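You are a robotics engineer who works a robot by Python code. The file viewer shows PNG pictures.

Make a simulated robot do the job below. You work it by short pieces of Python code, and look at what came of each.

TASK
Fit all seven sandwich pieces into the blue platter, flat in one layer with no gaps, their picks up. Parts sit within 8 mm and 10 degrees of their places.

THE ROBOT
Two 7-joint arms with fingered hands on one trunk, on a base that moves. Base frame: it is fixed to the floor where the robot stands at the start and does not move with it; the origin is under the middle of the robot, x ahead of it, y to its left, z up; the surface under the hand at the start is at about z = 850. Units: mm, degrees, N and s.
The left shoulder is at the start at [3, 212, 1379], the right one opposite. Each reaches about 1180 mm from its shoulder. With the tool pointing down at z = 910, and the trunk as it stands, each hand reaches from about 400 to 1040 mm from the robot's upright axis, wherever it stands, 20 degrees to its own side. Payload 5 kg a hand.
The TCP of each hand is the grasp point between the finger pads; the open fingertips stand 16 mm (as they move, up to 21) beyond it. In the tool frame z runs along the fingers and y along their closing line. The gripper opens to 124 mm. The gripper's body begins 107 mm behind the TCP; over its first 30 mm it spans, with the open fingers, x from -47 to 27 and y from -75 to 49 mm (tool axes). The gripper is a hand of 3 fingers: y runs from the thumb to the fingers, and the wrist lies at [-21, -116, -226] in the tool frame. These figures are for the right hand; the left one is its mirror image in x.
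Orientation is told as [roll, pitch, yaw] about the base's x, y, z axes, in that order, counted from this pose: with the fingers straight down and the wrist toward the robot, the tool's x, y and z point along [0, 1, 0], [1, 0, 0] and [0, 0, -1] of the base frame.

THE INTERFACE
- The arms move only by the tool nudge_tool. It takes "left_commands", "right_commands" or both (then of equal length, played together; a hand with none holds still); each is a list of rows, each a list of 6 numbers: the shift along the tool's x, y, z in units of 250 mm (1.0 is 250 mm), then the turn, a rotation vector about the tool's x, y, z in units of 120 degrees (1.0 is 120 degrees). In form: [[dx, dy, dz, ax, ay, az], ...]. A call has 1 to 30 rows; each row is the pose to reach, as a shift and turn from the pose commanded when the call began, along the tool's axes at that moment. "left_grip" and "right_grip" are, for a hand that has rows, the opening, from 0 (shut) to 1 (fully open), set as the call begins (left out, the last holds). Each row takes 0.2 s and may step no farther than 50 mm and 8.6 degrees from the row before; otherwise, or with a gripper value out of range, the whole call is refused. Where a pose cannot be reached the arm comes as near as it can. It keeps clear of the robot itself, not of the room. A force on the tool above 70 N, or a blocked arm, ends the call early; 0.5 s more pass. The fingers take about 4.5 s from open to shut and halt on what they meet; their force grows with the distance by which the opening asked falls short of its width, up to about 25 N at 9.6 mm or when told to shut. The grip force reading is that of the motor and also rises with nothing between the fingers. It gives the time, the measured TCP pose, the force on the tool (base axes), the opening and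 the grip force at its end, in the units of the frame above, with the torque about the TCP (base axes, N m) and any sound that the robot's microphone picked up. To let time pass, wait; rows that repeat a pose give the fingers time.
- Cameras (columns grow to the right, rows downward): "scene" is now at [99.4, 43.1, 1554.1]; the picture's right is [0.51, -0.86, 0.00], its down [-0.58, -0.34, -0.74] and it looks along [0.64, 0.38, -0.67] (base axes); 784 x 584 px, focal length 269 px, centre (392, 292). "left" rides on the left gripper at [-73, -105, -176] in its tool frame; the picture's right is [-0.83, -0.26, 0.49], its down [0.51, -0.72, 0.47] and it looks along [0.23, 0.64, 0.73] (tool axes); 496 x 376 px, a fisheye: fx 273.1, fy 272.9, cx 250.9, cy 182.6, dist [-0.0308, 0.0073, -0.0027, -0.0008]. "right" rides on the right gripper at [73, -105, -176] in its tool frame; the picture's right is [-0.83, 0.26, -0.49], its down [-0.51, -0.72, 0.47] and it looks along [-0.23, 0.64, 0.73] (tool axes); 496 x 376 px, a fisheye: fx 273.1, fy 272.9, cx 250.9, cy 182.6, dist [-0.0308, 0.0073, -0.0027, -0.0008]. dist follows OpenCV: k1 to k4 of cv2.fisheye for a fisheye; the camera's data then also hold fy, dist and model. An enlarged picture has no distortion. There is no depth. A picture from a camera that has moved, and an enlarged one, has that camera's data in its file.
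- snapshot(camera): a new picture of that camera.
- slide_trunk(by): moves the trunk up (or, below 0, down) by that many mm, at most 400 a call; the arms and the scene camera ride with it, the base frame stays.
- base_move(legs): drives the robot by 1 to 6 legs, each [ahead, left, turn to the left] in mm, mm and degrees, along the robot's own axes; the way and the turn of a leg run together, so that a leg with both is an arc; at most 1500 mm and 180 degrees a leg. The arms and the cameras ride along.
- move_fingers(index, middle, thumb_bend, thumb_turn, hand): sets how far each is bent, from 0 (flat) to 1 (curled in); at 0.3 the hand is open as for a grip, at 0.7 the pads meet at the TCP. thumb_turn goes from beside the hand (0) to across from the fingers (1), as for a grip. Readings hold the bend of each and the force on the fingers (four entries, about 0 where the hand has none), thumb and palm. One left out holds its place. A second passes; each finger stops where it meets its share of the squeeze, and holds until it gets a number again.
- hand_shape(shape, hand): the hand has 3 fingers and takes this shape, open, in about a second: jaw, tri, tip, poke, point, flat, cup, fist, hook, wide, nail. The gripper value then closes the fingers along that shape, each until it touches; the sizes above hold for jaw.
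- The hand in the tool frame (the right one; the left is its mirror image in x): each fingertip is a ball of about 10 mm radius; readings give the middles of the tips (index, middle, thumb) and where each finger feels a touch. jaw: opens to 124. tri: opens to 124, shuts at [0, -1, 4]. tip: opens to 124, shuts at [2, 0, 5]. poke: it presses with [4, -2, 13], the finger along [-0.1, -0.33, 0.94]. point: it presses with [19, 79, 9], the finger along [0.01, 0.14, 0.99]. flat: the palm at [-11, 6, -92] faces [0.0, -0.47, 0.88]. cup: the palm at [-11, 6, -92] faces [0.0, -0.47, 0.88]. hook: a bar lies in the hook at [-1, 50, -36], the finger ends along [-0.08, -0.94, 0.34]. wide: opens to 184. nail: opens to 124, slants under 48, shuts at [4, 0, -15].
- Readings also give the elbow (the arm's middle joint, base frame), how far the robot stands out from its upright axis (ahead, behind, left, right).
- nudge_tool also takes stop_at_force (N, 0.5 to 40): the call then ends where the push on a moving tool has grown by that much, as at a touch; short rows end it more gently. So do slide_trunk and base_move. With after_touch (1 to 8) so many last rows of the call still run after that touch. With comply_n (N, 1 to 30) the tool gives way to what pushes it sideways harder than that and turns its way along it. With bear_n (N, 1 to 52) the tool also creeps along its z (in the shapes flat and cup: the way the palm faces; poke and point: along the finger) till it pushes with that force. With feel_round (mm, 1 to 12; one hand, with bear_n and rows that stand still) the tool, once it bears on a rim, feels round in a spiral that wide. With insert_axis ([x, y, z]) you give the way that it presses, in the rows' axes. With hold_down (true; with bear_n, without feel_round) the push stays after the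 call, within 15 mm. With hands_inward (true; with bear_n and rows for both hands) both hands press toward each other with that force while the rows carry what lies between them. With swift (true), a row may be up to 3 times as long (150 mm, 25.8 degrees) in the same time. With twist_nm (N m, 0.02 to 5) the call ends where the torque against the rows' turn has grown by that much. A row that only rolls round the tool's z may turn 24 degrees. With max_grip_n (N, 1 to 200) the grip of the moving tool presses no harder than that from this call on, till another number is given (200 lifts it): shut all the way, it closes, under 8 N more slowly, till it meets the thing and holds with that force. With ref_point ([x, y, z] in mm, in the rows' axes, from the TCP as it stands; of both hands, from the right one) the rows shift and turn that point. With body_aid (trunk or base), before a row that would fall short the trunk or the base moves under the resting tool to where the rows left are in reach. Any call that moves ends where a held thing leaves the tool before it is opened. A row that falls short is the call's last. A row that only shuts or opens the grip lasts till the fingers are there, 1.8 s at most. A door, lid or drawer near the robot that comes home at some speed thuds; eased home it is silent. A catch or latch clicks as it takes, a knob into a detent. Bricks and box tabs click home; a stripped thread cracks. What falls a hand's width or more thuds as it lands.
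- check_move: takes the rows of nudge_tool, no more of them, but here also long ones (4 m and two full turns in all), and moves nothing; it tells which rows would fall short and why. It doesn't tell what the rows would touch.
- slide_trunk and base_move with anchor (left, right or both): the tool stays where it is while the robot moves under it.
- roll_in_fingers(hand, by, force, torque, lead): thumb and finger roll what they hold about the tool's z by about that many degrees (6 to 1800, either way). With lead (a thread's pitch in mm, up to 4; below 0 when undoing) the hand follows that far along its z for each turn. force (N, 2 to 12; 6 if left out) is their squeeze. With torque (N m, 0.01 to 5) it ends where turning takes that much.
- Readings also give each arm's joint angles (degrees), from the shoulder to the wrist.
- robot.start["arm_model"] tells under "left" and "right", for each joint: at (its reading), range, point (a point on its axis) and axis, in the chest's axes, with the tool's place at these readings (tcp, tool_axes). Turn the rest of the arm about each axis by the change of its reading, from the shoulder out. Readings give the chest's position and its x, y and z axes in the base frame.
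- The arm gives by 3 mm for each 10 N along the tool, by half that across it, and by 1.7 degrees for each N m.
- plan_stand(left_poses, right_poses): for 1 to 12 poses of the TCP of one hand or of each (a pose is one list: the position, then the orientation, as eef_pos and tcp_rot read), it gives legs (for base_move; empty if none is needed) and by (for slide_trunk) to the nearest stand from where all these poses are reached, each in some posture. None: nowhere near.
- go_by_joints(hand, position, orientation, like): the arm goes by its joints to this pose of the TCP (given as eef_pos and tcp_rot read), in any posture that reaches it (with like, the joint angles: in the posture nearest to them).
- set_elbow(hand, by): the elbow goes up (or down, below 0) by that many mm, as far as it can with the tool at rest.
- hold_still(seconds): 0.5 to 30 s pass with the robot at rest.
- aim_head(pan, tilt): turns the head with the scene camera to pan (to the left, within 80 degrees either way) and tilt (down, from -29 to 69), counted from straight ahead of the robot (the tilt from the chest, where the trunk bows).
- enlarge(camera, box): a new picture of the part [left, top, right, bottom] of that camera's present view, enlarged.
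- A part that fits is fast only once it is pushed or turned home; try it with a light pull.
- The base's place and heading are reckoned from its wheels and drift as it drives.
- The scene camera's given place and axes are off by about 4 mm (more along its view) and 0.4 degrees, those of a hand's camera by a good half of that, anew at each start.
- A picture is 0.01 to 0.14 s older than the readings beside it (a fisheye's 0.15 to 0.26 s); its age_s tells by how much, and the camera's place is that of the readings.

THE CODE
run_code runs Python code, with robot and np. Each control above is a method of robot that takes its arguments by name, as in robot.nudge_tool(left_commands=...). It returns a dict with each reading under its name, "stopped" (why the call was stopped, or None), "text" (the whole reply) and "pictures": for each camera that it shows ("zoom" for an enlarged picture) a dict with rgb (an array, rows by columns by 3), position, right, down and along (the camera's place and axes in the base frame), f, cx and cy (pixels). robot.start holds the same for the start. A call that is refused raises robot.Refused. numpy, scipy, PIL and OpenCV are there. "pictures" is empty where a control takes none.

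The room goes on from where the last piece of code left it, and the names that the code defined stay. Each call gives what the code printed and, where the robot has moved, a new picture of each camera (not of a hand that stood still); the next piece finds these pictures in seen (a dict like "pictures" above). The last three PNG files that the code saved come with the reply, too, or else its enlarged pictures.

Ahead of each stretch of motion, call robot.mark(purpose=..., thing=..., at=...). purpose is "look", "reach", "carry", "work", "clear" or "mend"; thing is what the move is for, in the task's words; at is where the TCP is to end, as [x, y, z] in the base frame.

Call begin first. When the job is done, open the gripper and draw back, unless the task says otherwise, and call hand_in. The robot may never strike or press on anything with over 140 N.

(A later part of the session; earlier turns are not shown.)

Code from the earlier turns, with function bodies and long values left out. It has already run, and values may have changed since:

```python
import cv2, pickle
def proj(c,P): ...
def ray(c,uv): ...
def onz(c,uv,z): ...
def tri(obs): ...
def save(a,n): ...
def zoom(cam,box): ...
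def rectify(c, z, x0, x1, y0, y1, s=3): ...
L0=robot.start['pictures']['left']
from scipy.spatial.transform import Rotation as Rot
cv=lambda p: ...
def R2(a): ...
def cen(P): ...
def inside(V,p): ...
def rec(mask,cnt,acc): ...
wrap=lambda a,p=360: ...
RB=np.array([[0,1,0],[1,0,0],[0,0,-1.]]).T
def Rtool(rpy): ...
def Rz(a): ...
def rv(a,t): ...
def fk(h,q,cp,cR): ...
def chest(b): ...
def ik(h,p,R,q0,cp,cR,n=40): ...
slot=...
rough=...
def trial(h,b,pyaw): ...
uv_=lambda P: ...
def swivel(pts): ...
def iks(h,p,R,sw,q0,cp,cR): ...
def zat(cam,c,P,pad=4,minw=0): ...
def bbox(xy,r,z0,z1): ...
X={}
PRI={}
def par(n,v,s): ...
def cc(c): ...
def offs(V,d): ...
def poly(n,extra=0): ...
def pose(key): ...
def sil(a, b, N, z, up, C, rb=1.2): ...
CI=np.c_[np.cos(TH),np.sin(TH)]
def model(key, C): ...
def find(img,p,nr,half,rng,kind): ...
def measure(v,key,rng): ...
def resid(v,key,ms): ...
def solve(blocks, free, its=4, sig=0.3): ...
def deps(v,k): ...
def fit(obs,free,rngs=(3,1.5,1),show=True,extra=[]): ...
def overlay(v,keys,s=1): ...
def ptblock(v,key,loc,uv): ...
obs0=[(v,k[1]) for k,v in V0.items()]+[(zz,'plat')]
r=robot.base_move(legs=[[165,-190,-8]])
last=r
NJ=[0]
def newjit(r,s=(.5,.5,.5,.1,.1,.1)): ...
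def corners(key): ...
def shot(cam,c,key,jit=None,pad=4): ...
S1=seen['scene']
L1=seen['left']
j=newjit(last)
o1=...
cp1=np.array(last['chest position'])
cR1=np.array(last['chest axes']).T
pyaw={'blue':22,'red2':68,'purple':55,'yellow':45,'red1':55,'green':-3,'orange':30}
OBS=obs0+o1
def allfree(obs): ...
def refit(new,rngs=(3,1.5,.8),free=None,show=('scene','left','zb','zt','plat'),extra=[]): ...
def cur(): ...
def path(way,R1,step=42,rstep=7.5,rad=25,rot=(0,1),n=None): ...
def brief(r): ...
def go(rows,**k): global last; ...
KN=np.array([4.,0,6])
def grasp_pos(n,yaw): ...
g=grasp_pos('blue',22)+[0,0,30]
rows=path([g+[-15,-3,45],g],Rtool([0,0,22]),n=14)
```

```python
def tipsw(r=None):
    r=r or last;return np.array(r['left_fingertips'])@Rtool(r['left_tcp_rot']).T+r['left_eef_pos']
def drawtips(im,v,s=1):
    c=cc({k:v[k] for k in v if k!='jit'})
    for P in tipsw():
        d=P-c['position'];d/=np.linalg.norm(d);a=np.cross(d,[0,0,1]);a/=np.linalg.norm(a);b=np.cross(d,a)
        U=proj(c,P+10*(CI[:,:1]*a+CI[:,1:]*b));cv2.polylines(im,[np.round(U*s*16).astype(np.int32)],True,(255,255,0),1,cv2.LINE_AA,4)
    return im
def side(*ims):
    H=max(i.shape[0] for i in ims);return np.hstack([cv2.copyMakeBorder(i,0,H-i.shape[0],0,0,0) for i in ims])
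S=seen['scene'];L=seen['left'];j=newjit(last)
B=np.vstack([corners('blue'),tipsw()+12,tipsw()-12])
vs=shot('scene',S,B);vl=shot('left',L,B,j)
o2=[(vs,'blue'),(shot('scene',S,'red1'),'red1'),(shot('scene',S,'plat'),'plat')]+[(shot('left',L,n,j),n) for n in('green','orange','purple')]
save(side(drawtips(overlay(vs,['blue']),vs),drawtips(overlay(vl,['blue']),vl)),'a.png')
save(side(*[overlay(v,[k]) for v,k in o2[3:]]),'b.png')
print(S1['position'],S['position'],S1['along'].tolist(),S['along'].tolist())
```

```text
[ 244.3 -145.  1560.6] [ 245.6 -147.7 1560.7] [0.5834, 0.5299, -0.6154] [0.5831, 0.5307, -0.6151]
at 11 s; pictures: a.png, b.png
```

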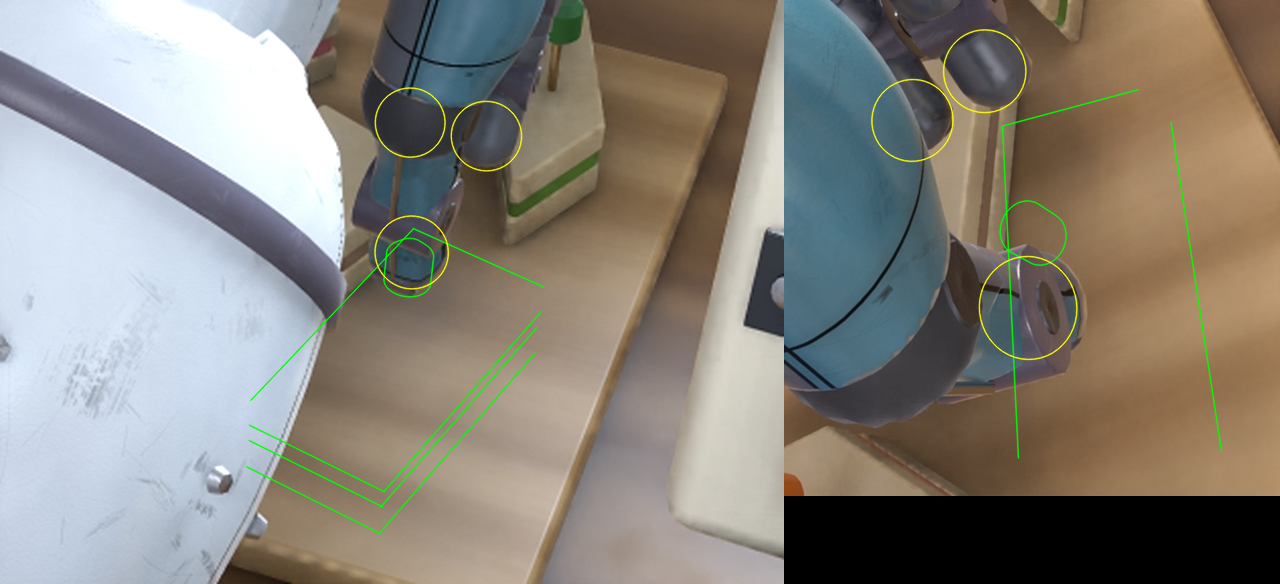

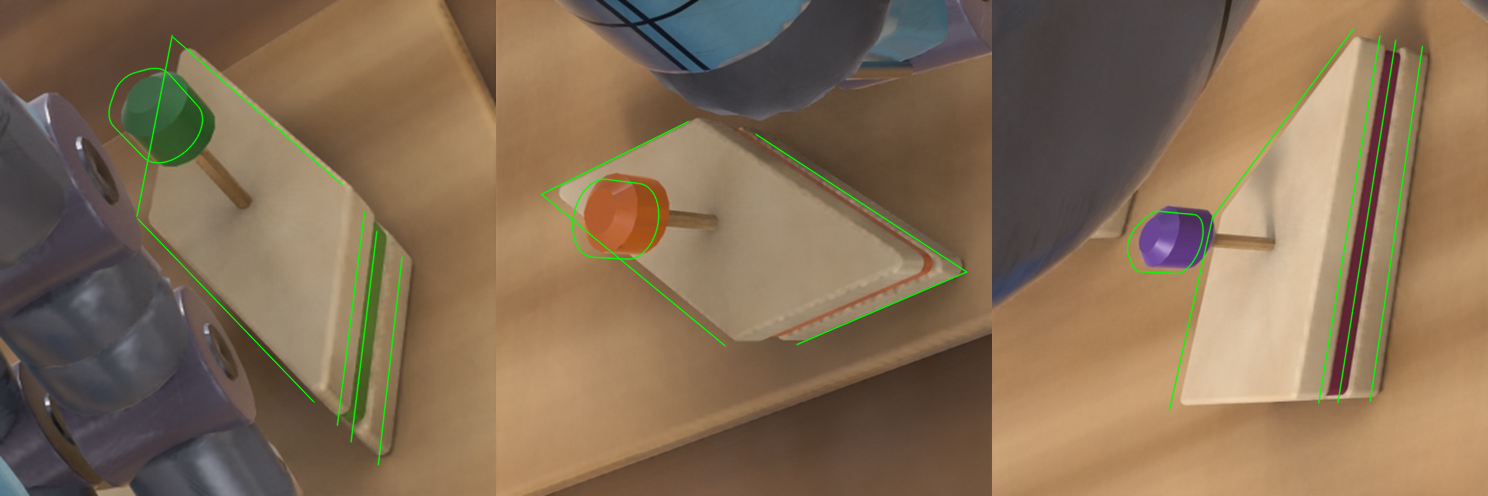

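```python
refit(o2[1:],show=('scene','left','zb','zt','odo','td','pd','kd'))
va=zoom('left',[190,160,290,290]);va.update(cam='left',jit=j[0],jo=j[1])
vb=zoom('scene',[405,280,455,325]);vb['cam']='scene'
vc=zoom('left',[100,110,330,340]);vc.update(cam='left',jit=j[0],jo=j[1])
save(cv2.resize(va['rgb'],None,fx=2,fy=2,interpolation=cv2.INTER_CUBIC),'a.png');save(vb['rgb'],'b.png');save(overlay(vc,['red2'],2),'c.png')
```

```text
res [('s', 'red1', 94, 0.02), ('s', 'plat', 67, 0.05), ('l', 'green', 41, 0.03), ('l', 'orange', 39, 0.05), ('l', 'purple', 61, 0.05)]
  scene [ 2.14 -2.23  7.31  0.02  0.18  0.2 ] +- [1.42 1.48 1.86 0.03 0.06 0.04]
  left [-3.94 -0.81 -0.39  0.04  0.11  0.26] +- [1.27 1.24 1.77 0.04 0.04 0.05]
  zb [865.34] +- [1.88]
  zt [851.7] +- [1.9]
  odo [ 1.43 -1.5  -0.69  0.03 -0.05  0.14] +- [0.43 0.44 0.49 0.02 0.03 0.02]
  td [191.85 144.23   7.12  22.34   6.67 -47.79  -0.29  23.61  25.46  18.89] +- [0.27 0.21 0.08 0.2  0.5  0.13 0.12 0.21 0.21 0.04]
  pd [47.62  0.99 28.31 10.78 17.07  0.81] +- [0.1  0.05 0.09 0.09 0.06 0.06]
  kd [ 6.77 52.19 62.23 65.27  3.9 ] +- [0.03 0.1  0.12 0.21 0.23]
  red1 [823.55 589.88   2.71] +- [1.3 1.2 0.1]
  plat [603.08 361.42 -72.95] +- [1.21 1.14 0.07]
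  green [989.5  269.07  -6.11] +- [1.33 1.24 0.1 ]
  orange [797.92 310.44 110.95] +- [1.24 1.17 0.1 ]
  purple [794.36 443.18   6.3 ] +- [1.26 1.17 0.09]
  j2 [ 0.22  0.01  1.62  0.01 -0.18  0.06] +- [0.48 0.46 0.31 0.04 0.06 0.04]
at 11 s; pictures: a.png, b.png, c.png
```

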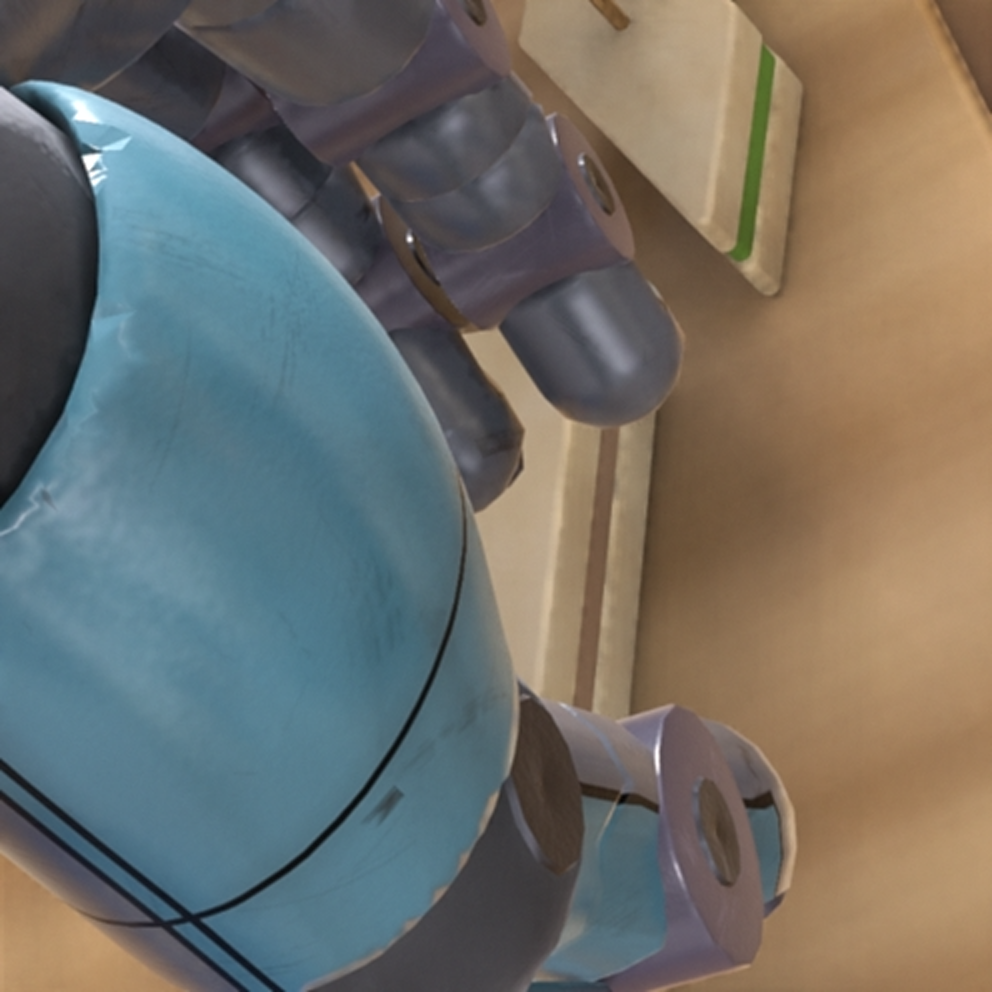

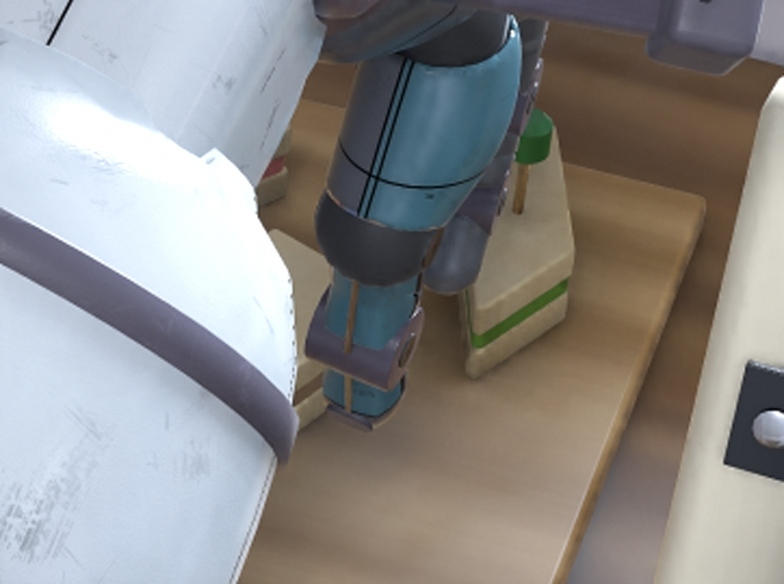

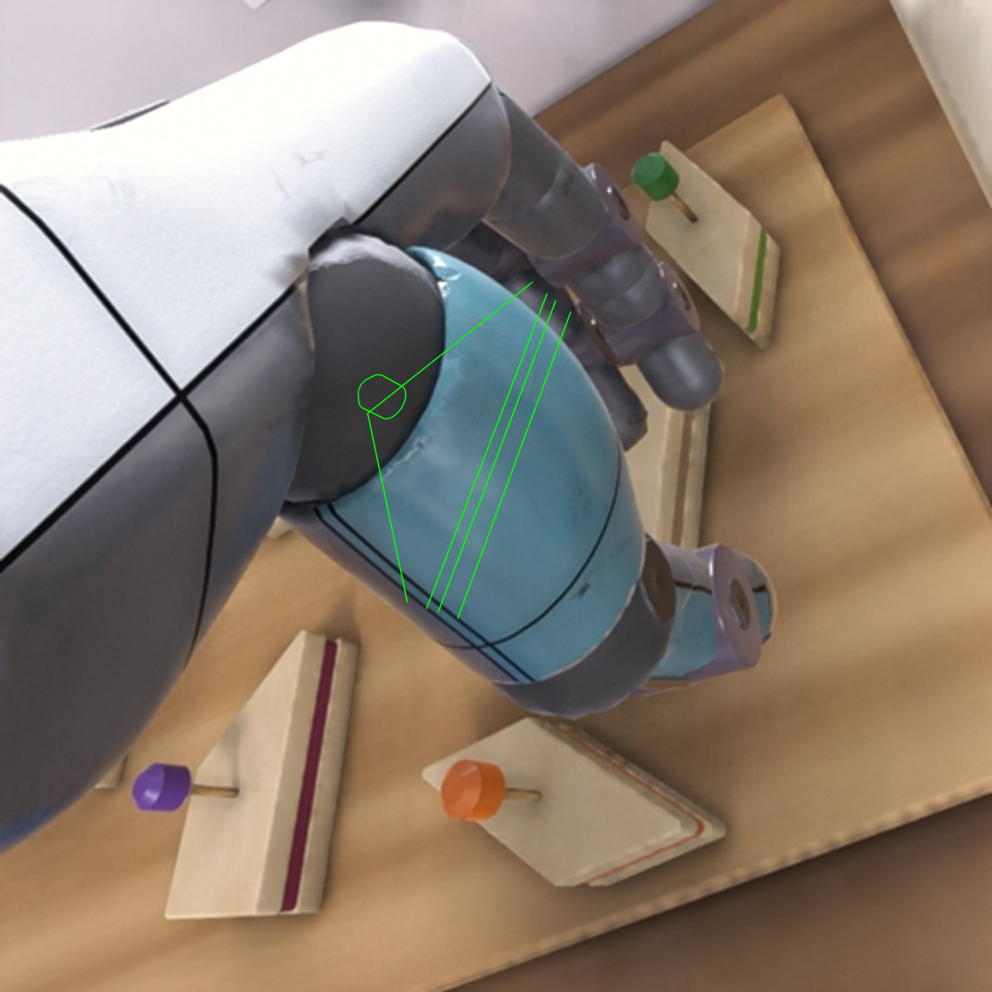

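```python
zb_=X['zb'][0]
A=onz(cc(va),(659,415),zb_);B=onz(cc(va),(631,712),zb_);C=onz(cc(vb),(274,229),zb_+28.3)
d=(A-B)[:2];d/=np.linalg.norm(d);nl=np.array([-d[1],d[0]]);print(A,B,C,'width',(C-A)[:2]@nl)
c=C[:2]-d*46.6-nl*22.8;par('blue@2',[*c,np.degrees(np.arctan2(d[1],d[0]))],[10,10,10]);print(X['blue@2'])
refit([(va,'blue@2'),(vb,'blue@2')],(2,1,.7),show=())
save(side(overlay(va,['blue@2']),overlay(vb,['blue@2','red2'])),'a.png')
```

```text
[851.2 173.5 865.3] [784.9 188.4 865.3] [933.7 318.5 893.6] width 159.5711315098305
[883.3 306.5 -12.7]
res [('l', 'blue@2', 8, 0.11), ('s', 'blue@2', 2, 0.32)]
  blue@2 [885.15 307.31 -15.97] +- [1.3  1.21 0.47]
  j2 [ 0.22  0.01  1.62  0.01 -0.18  0.06] +- [0.48 0.46 0.31 0.04 0.06 0.04]
at 11 s; pictures: a.png
```

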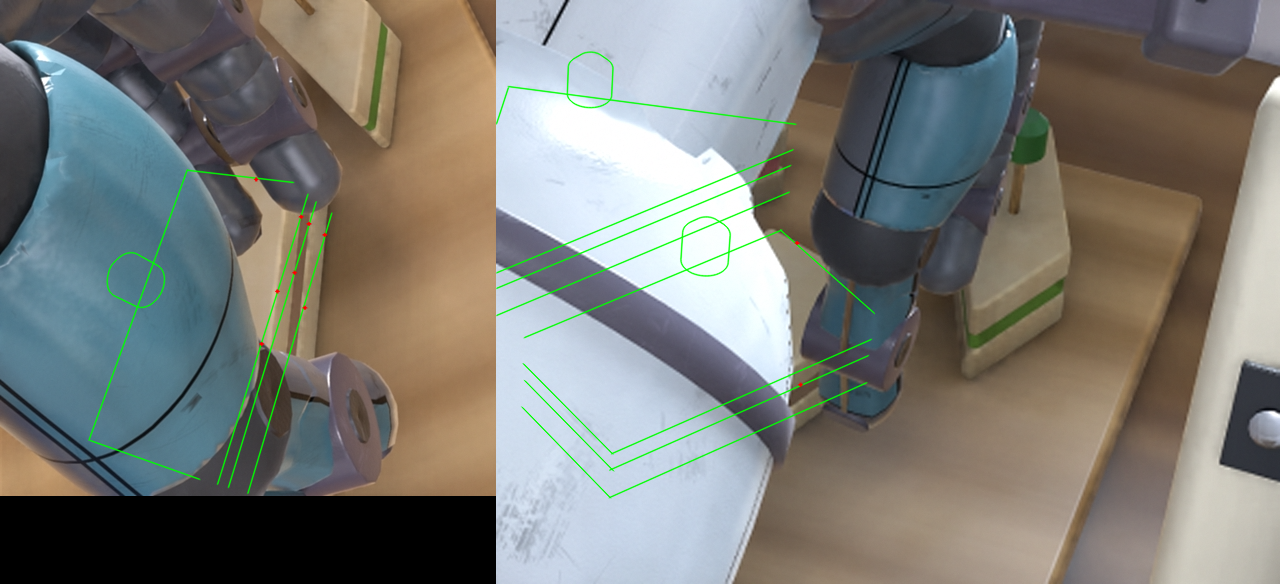

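```python
A=onz(cc(va),(659/2,415/2),zb_);B=onz(cc(va),(631/2,712/2),zb_);C=onz(cc(vb),(274,229),zb_+28.3)
d=(A-B)[:2];d/=np.linalg.norm(d);nl=np.array([-d[1],d[0]]);print(A,B,C,'width',(C-A)[:2]@nl)
c=C[:2]-d*46.6-nl*22.8;par('blue@2',[*c,np.degrees(np.arctan2(d[1],d[0]))],[10,10,10]);print(X['blue@2'])
refit([(va,'blue@2'),(vb,'blue@2')],(2,1,.7),show=())
save(side(overlay(va,['blue@2']),overlay(vb,['blue@2','red2'])),'a.png')
```

```text
[926.  273.8 865.3] [874.9 276.7 865.3] [933.7 318.5 893.6] width 45.02817900521286
[885.9 298.4  -3.2]
res [('l', 'blue@2', 22, 0.05), ('s', 'blue@2', 8, 0.08)]
  blue@2 [887.4  299.11  -2.76] +- [1.27 1.19 0.27]
  j2 [ 0.22  0.    1.63  0.01 -0.18  0.06] +- [0.48 0.46 0.31 0.04 0.06 0.04]
at 11 s; pictures: a.png
```

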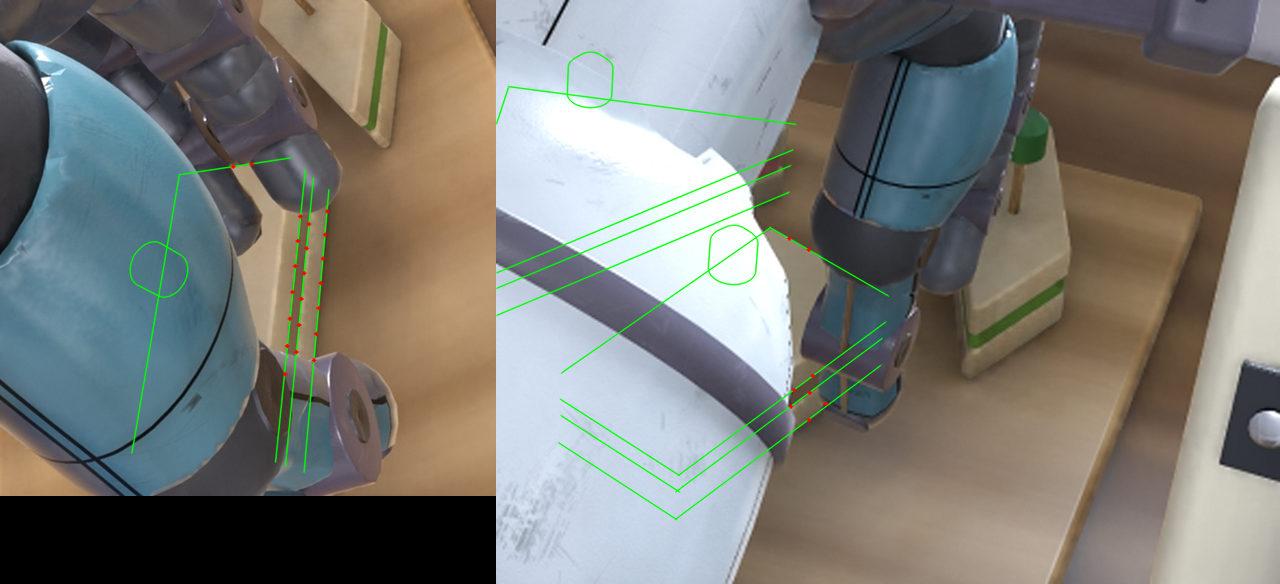

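```python
for k in('j1','j2'):PRI[k]=(np.zeros(6),np.array([.9,.9,.9,.15,.15,.15]))
def newjit(r,s=(.9,.9,.9,.15,.15,.15)):
    NJ[0]+=1;n='j%d'%NJ[0];par(n,[0]*6,np.array(s));return n,np.array(r['left_eef_pos'],float)
refit([(va,'blue@2')],(.7,),show=('left','scene','zb','zt','pd'))
KN=np.array([3.7,0,5.5])
g=grasp_pos('blue@2',30)-X['j2'][:3]
robot.mark(purpose='reach',thing='rectangular sandwich piece (blue pick)',at=g.tolist())
go(path([g+[0,0,34],g],Rtool([0,0,30]),rad=14,n=8));print(g)
def hview(keys,w=None):
    L=robot.snapshot(camera='left')['pictures']['left'];j=newjit(last)
    return L,j,[(shot('left',L,k,j),k) for k in keys]
L,j,o=hview(['blue@2','orange'])
vt=shot('left',L,np.vstack([tipsw()+d for d in np.r_[np.eye(3),-np.eye(3)]*14]),j)
save(side(*[overlay(v,[k]) for v,k in o],drawtips(overlay(vt,['blue@2']),vt)),'a.png')
```

```text
res [('l', 'blue@2', 22, 0.05)]
  left [-3.33 -0.61 -0.81  0.05  0.07  0.22] +- [1.4  1.36 2.08 0.06 0.05 0.07]
  scene [ 2.65 -1.69  6.51  0.05  0.15  0.16] +- [1.62 1.51 2.25 0.03 0.08 0.06]
  zb [865.52] +- [2.06]
  zt [851.81] +- [2.08]
  pd [47.64  0.99 28.33 10.78 17.08  0.81] +- [0.12 0.05 0.1  0.09 0.06 0.06]
  blue@2 [887.35 298.82  -2.7 ] +- [1.73 1.47 0.28]
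  j2 [ 0.36  0.14  2.06 -0.01 -0.16  0.06] +- [0.81 0.72 0.41 0.05 0.07 0.05]
t 12.6 stop None pos [890.3, 297.2, 927.8] rot [0.2, -0.3, 30.2] F [-0.6, -0.9, 0.4] w 35.0 g 0.1 ff [0.1, 0.1, 0.0, 0.0, 0.1, 0.0]
  tips [[-7.4, 29.0, 5.6], [14.7, 27.3, 5.6], [-0.1, -28.8, 4.6]] q [25.8, 20.2, 20.8, 93.8, 1.9, -82.9, 15.0] elbow uv [414.1  35.8 970.1] chest [137.6, -200.8, 1380.7]
   ["left joints allow a turn about the tool's z of: [200.0, -180.0]"]
[888.8 295.5 927. ]
at 13 s; pictures: scene, left, a.png
```

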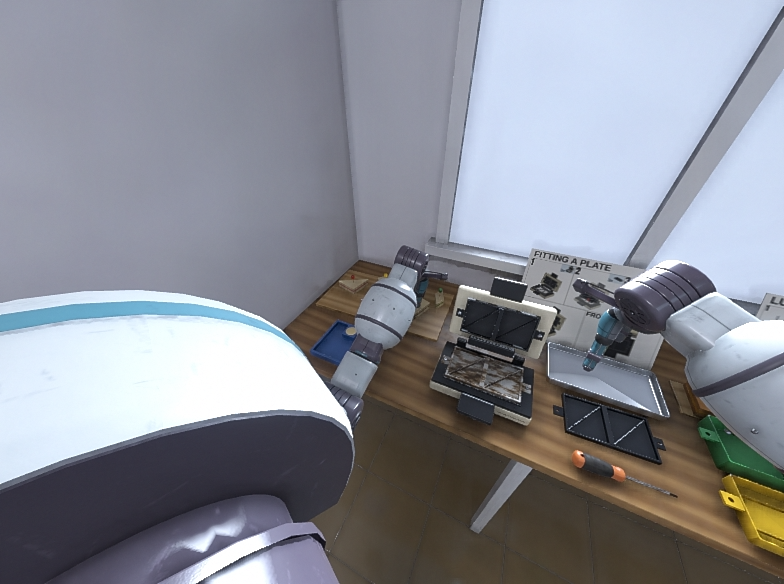

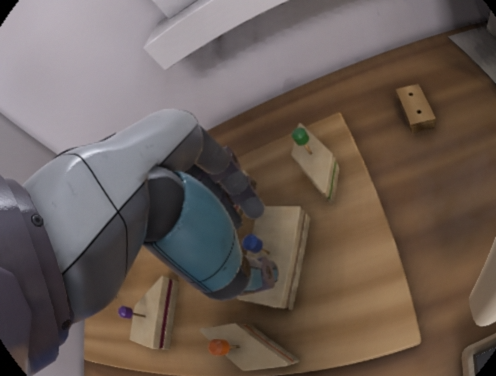

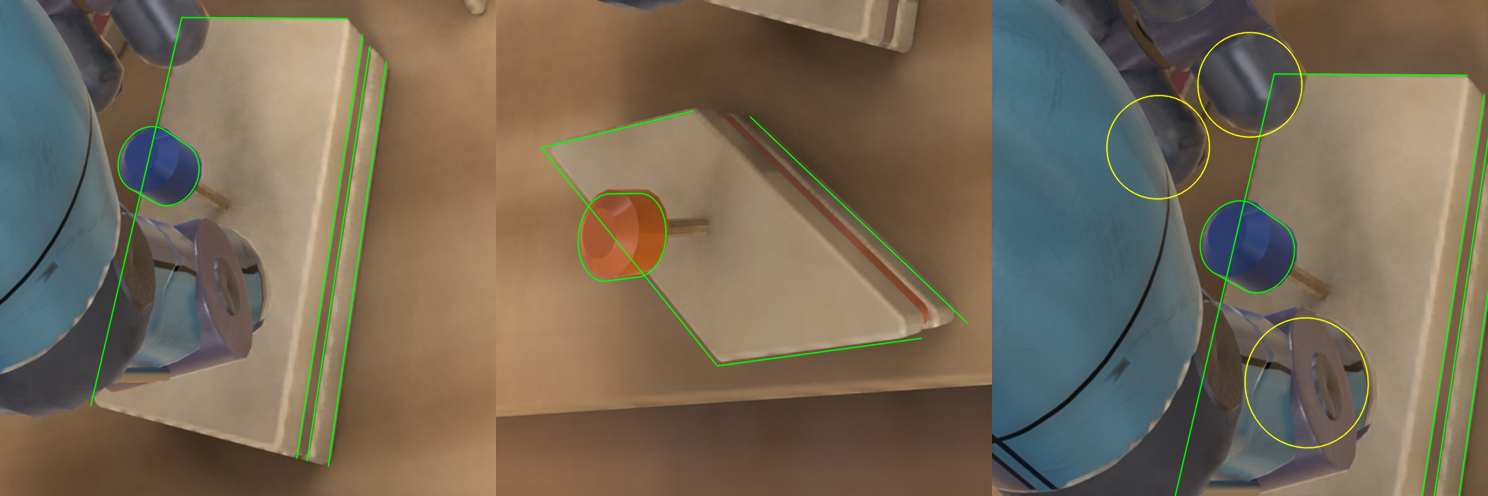

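```python
o+=[(shot('left',L,k,j),k) for k in('green','purple')]
refit(o,(2,1,.7),show=('left','zb'))
def truetool(jn,r=None):
    r=r or last;jj=X[jn];return np.array(r['left_eef_pos'])+jj[:3],Rot.from_rotvec(np.radians(jj[3:])).as_matrix()@Rtool(r['left_tcp_rot'])
def intool(key,jn):
    p,R=truetool(jn);t,Ro=pose(key);return R.T@(t+Ro@[0,0,58]-p),R.T@Ro
print(intool('blue@2',j[0])[0])
print(Rtool(last['left_tcp_rot']).T@(L['position']-last['left_eef_pos']))
```

```text
res [('l', 'blue@2', 58, 0.03), ('l', 'orange', 39, 0.07), ('l', 'green', 32, 0.04), ('l', 'purple', 66, 0.03)]
  left [-3.39 -0.49 -0.73  0.05  0.07  0.23] +- [1.37 1.3  1.96 0.05 0.04 0.05]
  zb [865.13] +- [1.94]
  blue@2 [887.4  298.96  -2.78] +- [1.46 1.31 0.14]
  orange [797.91 310.22 111.  ] +- [1.43 1.28 0.1 ]
  green [989.77 268.92  -6.08] +- [1.52 1.37 0.11]
  purple [794.23 443.11   6.34] +- [1.42 1.25 0.1 ]
  j3 [-0.2   0.05  0.5   0.13 -0.03  0.12] +- [0.65 0.62 0.37 0.05 0.06 0.04]
[ 2.8 -1.5  5.2]
[ -73.3 -105.7 -175.1]
at 13 s; pictures: 065_zoom.png, 066_zoom.png
```

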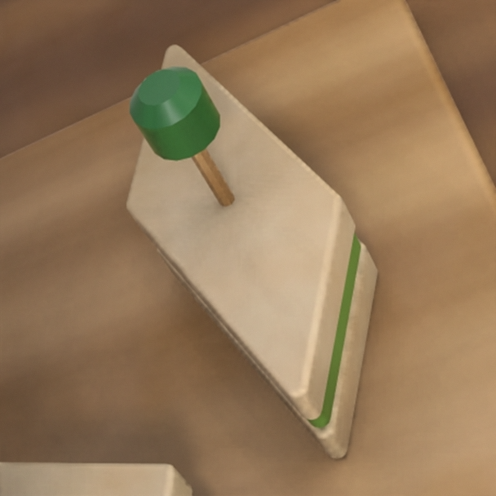

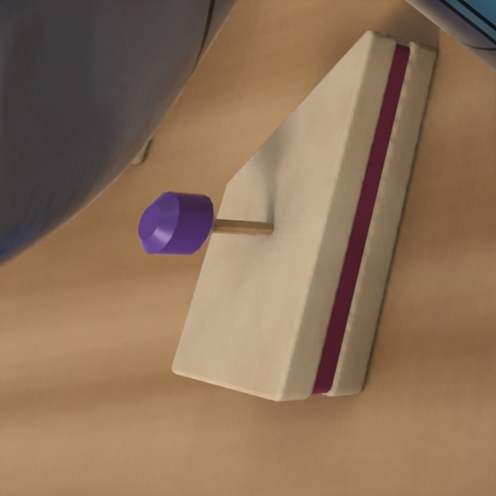

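```python
def row(d,a=(0,0,0)): return [float(v) for v in np.r_[np.array(d)/250,np.array(a)/120]]
go([row([0,-3,0])]*8,left_grip=0,max_grip_n=8)
NH=[0]
def held(n,t,R):
    NH[0]+=1;k='%s@h%d'%(n,NH[0]);zv=R[:,2];w=np.cross([0,0,1],zv);Rr=Rot.from_rotvec(w).as_matrix().T@R
    par(k,[*t,*np.degrees(w[:2]),np.degrees(np.arctan2(Rr[1,0],Rr[0,0]))],[5,5,3,4,4,10]);return k
k=held('blue',*pose('blue@2'))
L,j,o=hview([k,'orange','green'])
save(overlay(o[0][0],[k],2),'a.png')
```

```text
t 14.6 stop None pos [887.1, 293.9, 925.9] rot [0.2, -0.2, 30.0] F [0.6, -1.0, -0.9] w 4.0 g 5.8 ff [3.2, 2.9, 0.0, 0.0, 5.7, 0.1]
  tips [[-8.9, 10.5, 5.0], [15.4, 10.1, 5.1], [1.0, -12.7, 2.7]] q [25.5, 20.1, 20.8, 94.3, 1.8, -83.0, 15.1] elbow uv [413.4  35.2 971.2] chest [137.8, -200.9, 1380.6]
   ['left_mean force: [0.19, 0.13, 0.12]', 'left_touch: [[-1.6, 5.7, 5.5], [9.3, 4.7, 4.3], [1.9, -5.3, 2.7]]', 'right_mean force: [-0.08, -0.22, -0.14]', "left joints allow a turn about the tool's z of: [200.0, -180.0]"]
at 15 s; pictures: scene, left, a.png
```

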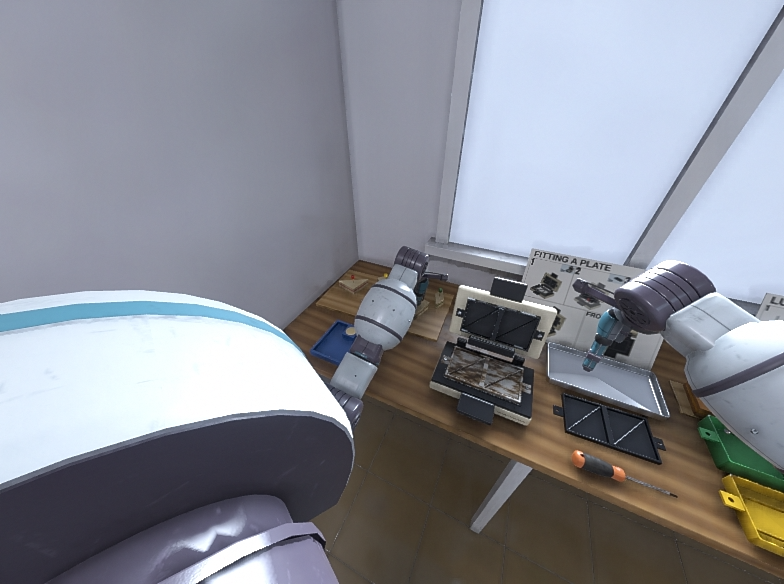

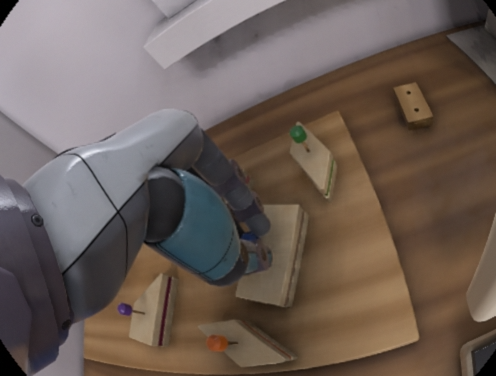

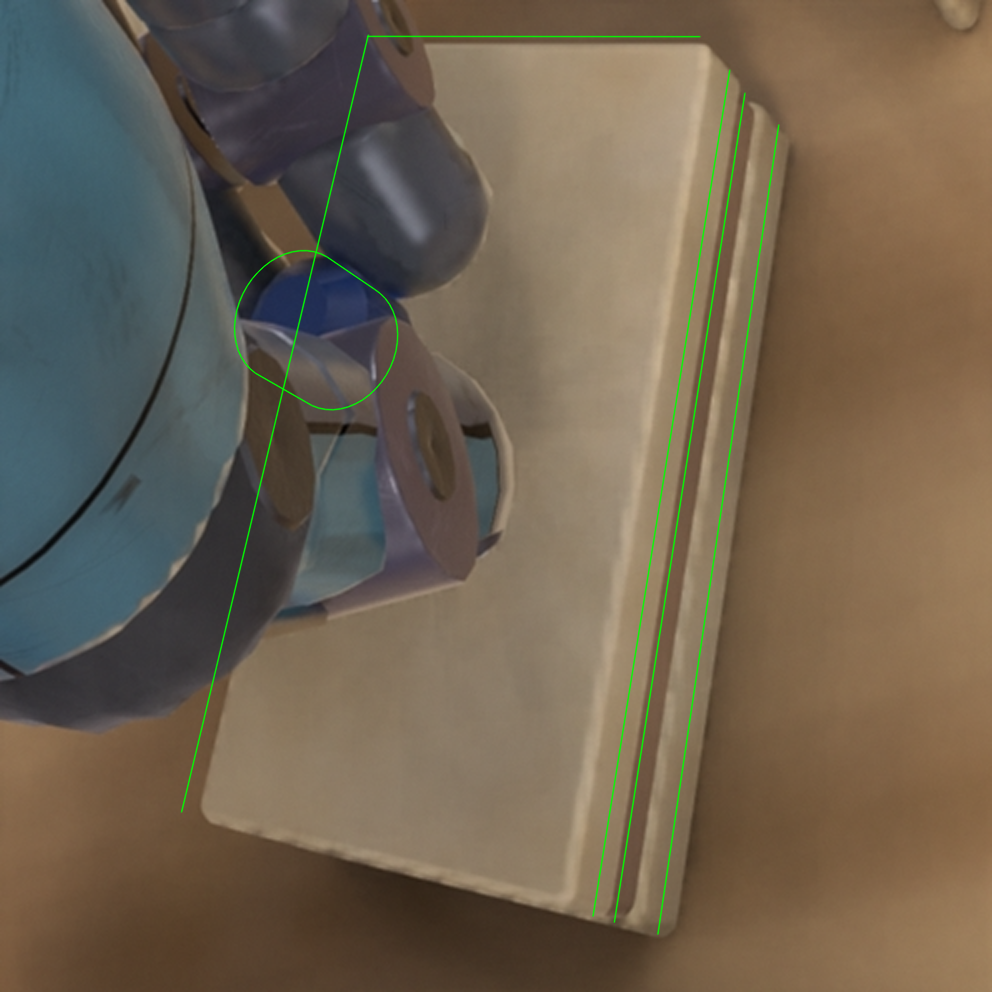

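```python
MC=np.array([(0,172),(25,177),(70,145),(160,105),(197,110),(207,128),(237,158),(266,204),(273,228),(266,240),(275,254),(273,269),(251,276),(236,288),(214,290),(189,277),(147,248),(127,292),(87,322),(77,376),(0,376)],np.float32)
MO=np.array([(0,172),(25,177),(70,145),(160,105),(197,110),(207,128),(240,158),(260,190),(267,212),(258,220),(243,222),(238,232),(244,254),(272,255),(281,268),(277,290),(240,299),(214,303),(185,282),(147,248),(127,292),(87,322),(77,376),(0,376)],np.float32)
def mkocc(M):
    def occ(c,key,P,kind):
        f=dict(L0);f.update({k:c[k] for k in('position','right','down','along')});uv=proj(f,P)[0]
        return cv2.pointPolygonTest(M,(float(uv[0]),float(uv[1])),True)<(-.5 if kind=='knob' else -2)
    return occ
for v,_ in o:v['occ']=mkocc(MC)
refit(o,(2.5,1.2,.7),show=('left','zb'))
def rep(k,jn):
    kn,Rr=intool(k,jn);print('knob in tool',kn,'axis in tool (deg)',np.degrees(Rr[:2,2]))
rep(k,j[0])
def camintool(c,r):
    R=Rtool(r['left_tcp_rot']);return R.T@(c['position']-r['left_eef_pos']),Rot.from_matrix(R.T@np.c_[c['right'],c['down'],c['along']]).as_rotvec(degrees=True)
print(camintool(L,last),camintool(L0,robot.start))
for v,kk in OBS:
    if v['cam']=='left' and kk=='orange':print(v['jit'],v['position'],v['jo'],np.round(X[v['jit']],2).tolist())
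save(overlay(o[0][0],[k],2),'a.png')
```

```text
res [('l', 'blue@h1', 34, 0.01), ('l', 'orange', 39, 0.07), ('l', 'green', 32, 0.03)]
  left [-3.49 -0.43 -0.96  0.04  0.08  0.23] +- [1.32 1.25 1.91 0.04 0.04 0.05]
  zb [864.85] +- [1.88]
  blue@h1 [886.66 297.99 864.85  -0.36  -0.4   -2.74] +- [1.83 1.69 2.81 0.68 1.95 0.87]
  orange [798.09 310.29 110.99] +- [1.31 1.19 0.1 ]
  green [990.08 268.94  -6.09] +- [1.38 1.26 0.1 ]
  j4 [-0.5   0.03  1.49  0.09 -0.13  0.05] +- [0.52 0.51 0.34 0.11 0.09 0.06]
knob in tool [4.  1.9 4.6] axis in tool (deg) [0.7 0.2]
(array([ -73.8, -104.5, -175.1]), array([ -31.9,  -48.9, -144.2])) (array([ -73.9, -104.5, -176.9]), array([ -31.8,  -49. , -144.1]))
odo [ 279.4  388.8 1222.1] [ 100. -100. 1000.] [1.15, -1.47, -0.38, 0.02, -0.03, 0.14]
j2 [ 791.3  121.1 1135.1] [861.  229.8 961.2] [0.99, -0.03, 1.69, -0.01, -0.17, 0.06]
j3 [ 835.3  179.7 1102.1] [890.3 297.2 927.8] [0.2, 0.05, 0.24, 0.14, -0.03, 0.11]
j4 [ 833.3  176.9 1100.4] [887.1 293.9 925.9] [-0.5, 0.03, 1.49, 0.09, -0.13, 0.05]
at 15 s; pictures: a.png
```

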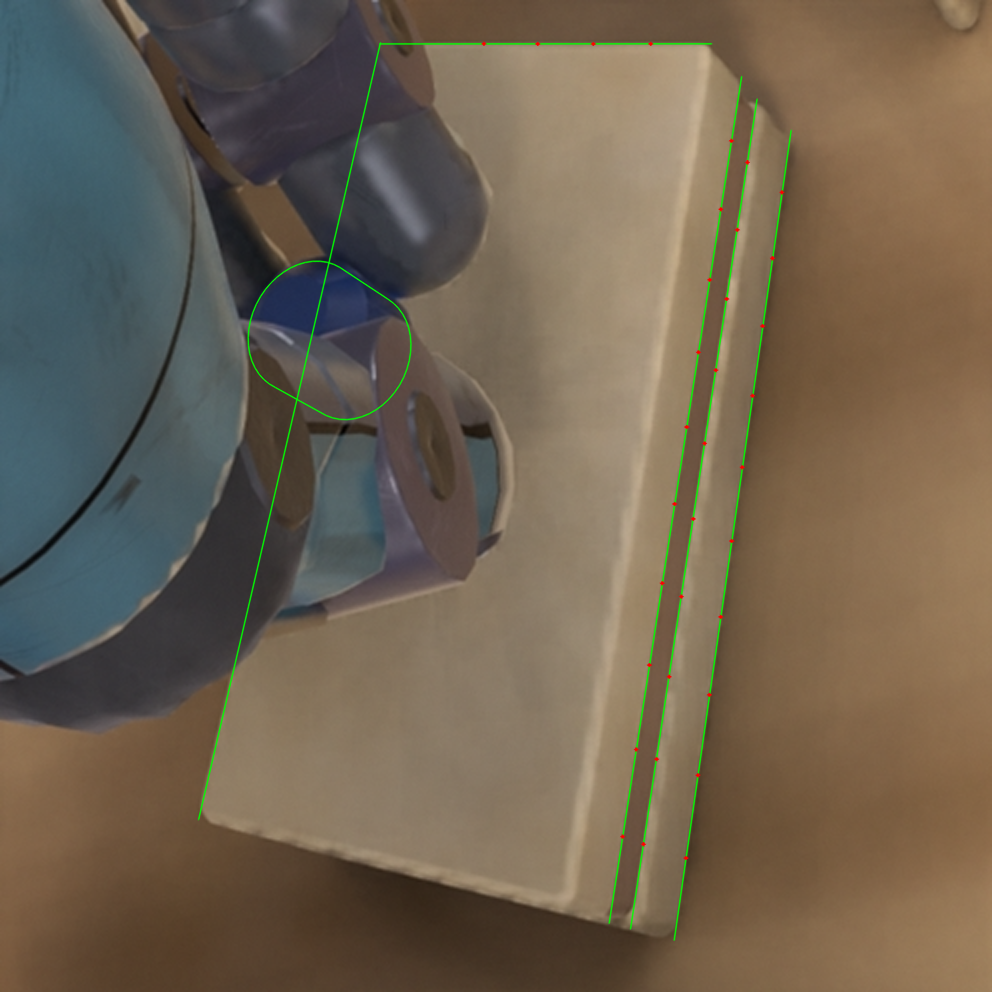

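```python
_model=model
def model(key,C):
    L,K=_model(key,C);n=key.split('@')[0]
    if n!='plat':
        V,N=poly(n)
        for i in range(len(V)):
            s=(C[:2]-V[i])@N[i]/C[2];L['top',i]=L['top',i][:2]+(s<0,);L['bot',i]=L['bot',i][:2]+(s>=0,)
    return L,K
CT=np.array([-73.4,-105,-175.8]);CR=Rot.from_rotvec([-31.85,-48.95,-144.15],degrees=True).as_matrix()
def toolof(v):
    jj=X[v['jit']];Rj=Rot.from_rotvec(np.radians(jj[3:])).as_matrix();P=v['jo']+Rj@(v['position']-v['jo'])+jj[:3]
    R=Rot.from_matrix(Rj@np.c_[v['right'],v['down'],v['along']]@CR.T).as_matrix();return P-R@CT,R
def rpy(R):return Rot.from_matrix(R@RB.T).as_euler('xyz',degrees=True)
def inhand(k,v):
    p,R=toolof(v);t,Ro=pose(k);return R.T@(t-p),R.T@Ro
def knobt(k,v):
    t,R=inhand(k,v);return t+R@[0,0,58]
f2=lambda a:np.round(a,2).tolist()
def local(o,free,rngs=(3,1.5,.7,.5),extra=[]):
    for rg in rngs:
        bl=list(extra)
        for v,k in o:
            v.setdefault('ms',{})[k]=measure(v,k,rg);bl.append((lambda v=v,k=k:resid(v,k,v['ms'][k]),deps(v,k)))
        m,n,sd=solve(bl,free,4,max(.1,rg/5))
    print('res',[(v['cam'][0],k,len(v['ms'][k]),round(float(np.median(np.abs(resid(v,k,v['ms'][k])))),2) if v['ms'][k] else None) for v,k in o])
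    for k in free:print(' ',k,f2(X[k]),'+-',f2(sd[k]))
local(o,[k,j[0]],(.7,.5))
CMD=toolof(o[0][0]);IH=inhand(k,o[0][0]);print(CMD[0],f2(rpy(CMD[1])),f2(knobt(k,o[0][0])))
def cur():return CMD
def go(rows,**kw):
    global last,CMD
    last=robot.nudge_tool(left_commands=rows,**kw);brief(last);e=np.array(rows[-1])
    CMD=(CMD[0]+CMD[1]@e[:3]*250,CMD[1]@Rot.from_rotvec(e[3:]*120,degrees=True).as_matrix())
    print('  aim',CMD[0],f2(rpy(CMD[1])))
    if last['stopped']:CMD=(np.array(last['left_eef_pos']),Rtool(last['left_tcp_rot']))
    return last
ADJ={'blue':(.25,.3),'red2':(.3,.1),'purple':(.15,-.3),'yellow':(-.4,.3),'red1':(-.3,-.3),'green':(0,0),'orange':(0,0)}
PK='plat'
def target(n,dz=0):
    kk,W=slot[n];t,R=pose(PK);c=(cen(W)[0]-[2,1.5])*X['pd'][0]+ADJ[n]
    return t+R@np.r_[c,X['td'][4]+dz],R@Rz(90*kk+FLIP.get(n,0))
FLIP={'orange':180}
def toolfor(T):
    R=T[1]@IH[1].T;return T[0]-R@IH[0],R
p,R=toolfor(target('blue',25));print(p,rpy(R))
p0=CMD[0];rows=path([p0+[0,0,85],np.r_[p[:2],p0[2]+80],p],R,rad=30,rot=(.12,.9),n=18)
print(len(rows),robot.check_move(left_commands=rows)['text'])
robot.mark(purpose='carry',thing='rectangular sandwich piece (blue pick)',at=(p-[0,0,25]).tolist())
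go(rows)
```

```text
res [('l', 'blue@h1', 39, 0.01), ('l', 'orange', 37, 0.06), ('l', 'green', 47, 0.04)]
  blue@h1 [886.5, 297.94, 865.15, -0.25, -0.3, -2.68] +- [0.09, 0.16, 0.29, 0.23, 0.65, 0.28]
  j4 [-0.53, -0.0, 1.5, 0.18, -0.15, 0.05] +- [0.05, 0.05, 0.05, 0.06, 0.05, 0.03]
[887.1 293.8 926.7] [0.29, -0.4, 30.08] [4.21, 1.4, 3.57]
[659.  327.2 944.3] [  0.6  -0.3 -40.2]
18 every row is in reach
left fingertips at the last pose, as now bent (base frame): [[660.0, 314.0, 939.0], [676.0, 333.0, 939.0], [648.0, 335.0, 941.0]]
t 18.6 stop None pos [659.4, 327.4, 943.9] rot [0.3, -0.5, -39.7] F [-0.2, 0.6, -0.1] w 3.5 g 8.4 ff [4.7, 5.8, 0.1, 0.0, 7.4, 0.1]
  tips [[-9.0, 9.4, 5.2], [14.8, 9.2, 5.7], [-0.1, -14.7, 2.8]] q [0.1, 31.7, 40.2, 106.7, 63.5, -95.1, -48.1] elbow uv [279.1 202.5 983.8] chest [138.3, -200.9, 1380.3]
   ['left_touch: [[-3.2, 5.4, 4.3], [8.4, 5.3, 4.9], [2.3, -6.2, 4.2]]', "left joints allow a turn about the tool's z of: [160.0, -300.0]"]
  aim [659.  327.2 944.3] [0.65, -0.27, -40.16]
at 19 s; pictures: scene, left
```

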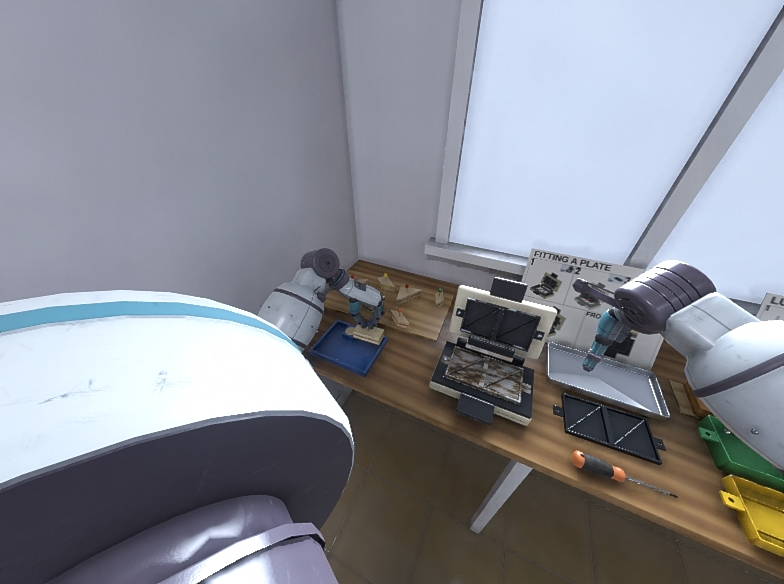

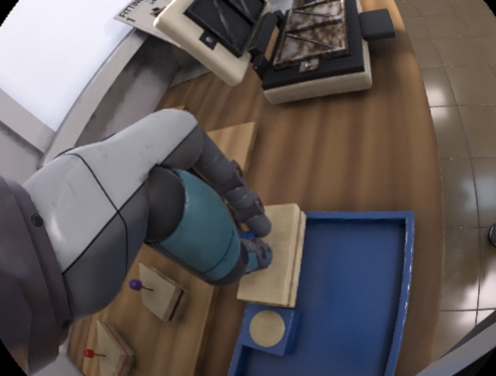

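```python
def prisms(key):
    t,R=pose(key);n=key.split('@')[0];rc=lambda a,b,c,d:np.array([[a,c],[b,c],[b,d],[a,d]])
    if n=='plat':
        W,H,w,h,f,x0,x1,y0,hc,rd=X['td'];W/=2;H/=2
        Ls=[(rc(-W-w,-W,-H-w,H+w),0,h),(rc(W,W+w,-H-w,H+w),0,h),(rc(-W,W,-H-w,-H),0,h),(rc(-W,W,H,H+w),0,h),(rc(x0,x1,y0,H+w),0,hc)]
    else:Ls=[(poly(n)[0],0,X['pd'][2]),(CI[::6]*7.5,52,65.5),(CI[::12]*2,28,52)]
    return [(t,R,V,offs(V,0)[1],a,b) for V,a,b in Ls]
def hit(pr,C,P,m=.4):
    t,R,V,N,z0,z1=pr;a=R.T@(C-t);d=R.T@(P-C)
    num=np.r_[((V-a[:2])*N).sum(1)+m,z1+m-a[2],a[2]-z0+m];den=np.r_[N@d[:2],d[2],-d[2]]+1e-12;q=num/den
    return max(0,q[den<0].max())<min(1,q[den>0].min())
def mkocc2(M,keys):
    o1=mkocc(M) if M is not None else None;cache={}
    def occ(c,key,P,kind):
        if o1 and not o1(c,key,P,kind):return False
        for k in keys:
            if k==key:continue
            h=(k,X[k].tobytes())
            if h not in cache:cache[h]=prisms(k)
            if any(hit(pr,c['position'],P) for pr in cache[h]):return False
        return True
    return occ
PLACED=[]
def views(keys,M,scene=True,skeys=None):
    L,j,o=hview(keys);allk=list(dict.fromkeys(keys+PLACED))
    for v,_ in o:v['occ']=mkocc2(M,allk)
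    js=None
    if scene:
        S=robot.snapshot(camera='scene')['pictures']['scene'];js=newjit(last,(.8,.8,.8,.05,.05,.05))
        for k in skeys or keys:
            v=shot('scene',S,k,js,pad=2);v['occ']=mkocc2(None,allk);o.append((v,k))
    return o,j[0],js and js[0]
def err(k):
    n=k.split('@')[0];t,R=pose(k);T,RT=target(n);Rp=pose(PK)[1]
    d=Rp.T@(t-T);w=Rp.T@Rot.from_matrix(R@RT.T).as_rotvec(degrees=True);print(n,'offset from slot (platter axes)',f2(d),'turn',f2(w));return d,w
def hover(n):
    global CMD,IH,k,o
    k=held(n,CMD[0]+CMD[1]@IH[0],CMD[1]@IH[1])
    o,jl,js=views([k,PK]+PLACED,MC)
    local(o,[k,jl,js]+PLACED);err(k)
    print('knob',f2(knobt(k,o[0][0])),'tool',toolof(o[0][0])[0],f2(rpy(toolof(o[0][0])[1])))
    CMD=toolof(o[0][0]);IH=inhand(k,o[0][0]);m=len(o)//2
    save(side(overlay(o[0][0],[k]),overlay(o[m][0],[k])),'a.png');save(side(overlay(o[1][0],[PK]),overlay(o[m+1][0],[PK])),'b.png')
hover('blue')
```

```text
res [('l', 'blue@h2', 39, 0.05), ('l', 'plat', 44, 0.1), ('s', 'blue@h2', 55, 0.05), ('s', 'plat', 80, 0.05)]
  blue@h2 [662.42, 330.6, 882.81, 0.91, 1.12, -68.2] +- [0.1, 0.09, 0.14, 0.1, 0.09, 0.07]
  j5 [-1.22, 1.32, 0.31, -0.21, -0.15, 0.09] +- [0.13, 0.11, 0.13, 0.07, 0.09, 0.05]
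  j6 [0.31, 1.27, -1.17, -0.11, -0.11, -0.05] +- [0.1, 0.12, 0.21, 0.03, 0.03, 0.02]
blue offset from slot (platter axes) [-1.19, -0.1, 25.01] turn [-0.76, 1.24, 4.71]
knob [4.6, 2.8, 4.35] tool [658.4 327.9 945.1] [0.27, -0.59, -39.66]
at 19 s; pictures: a.png, b.png
```

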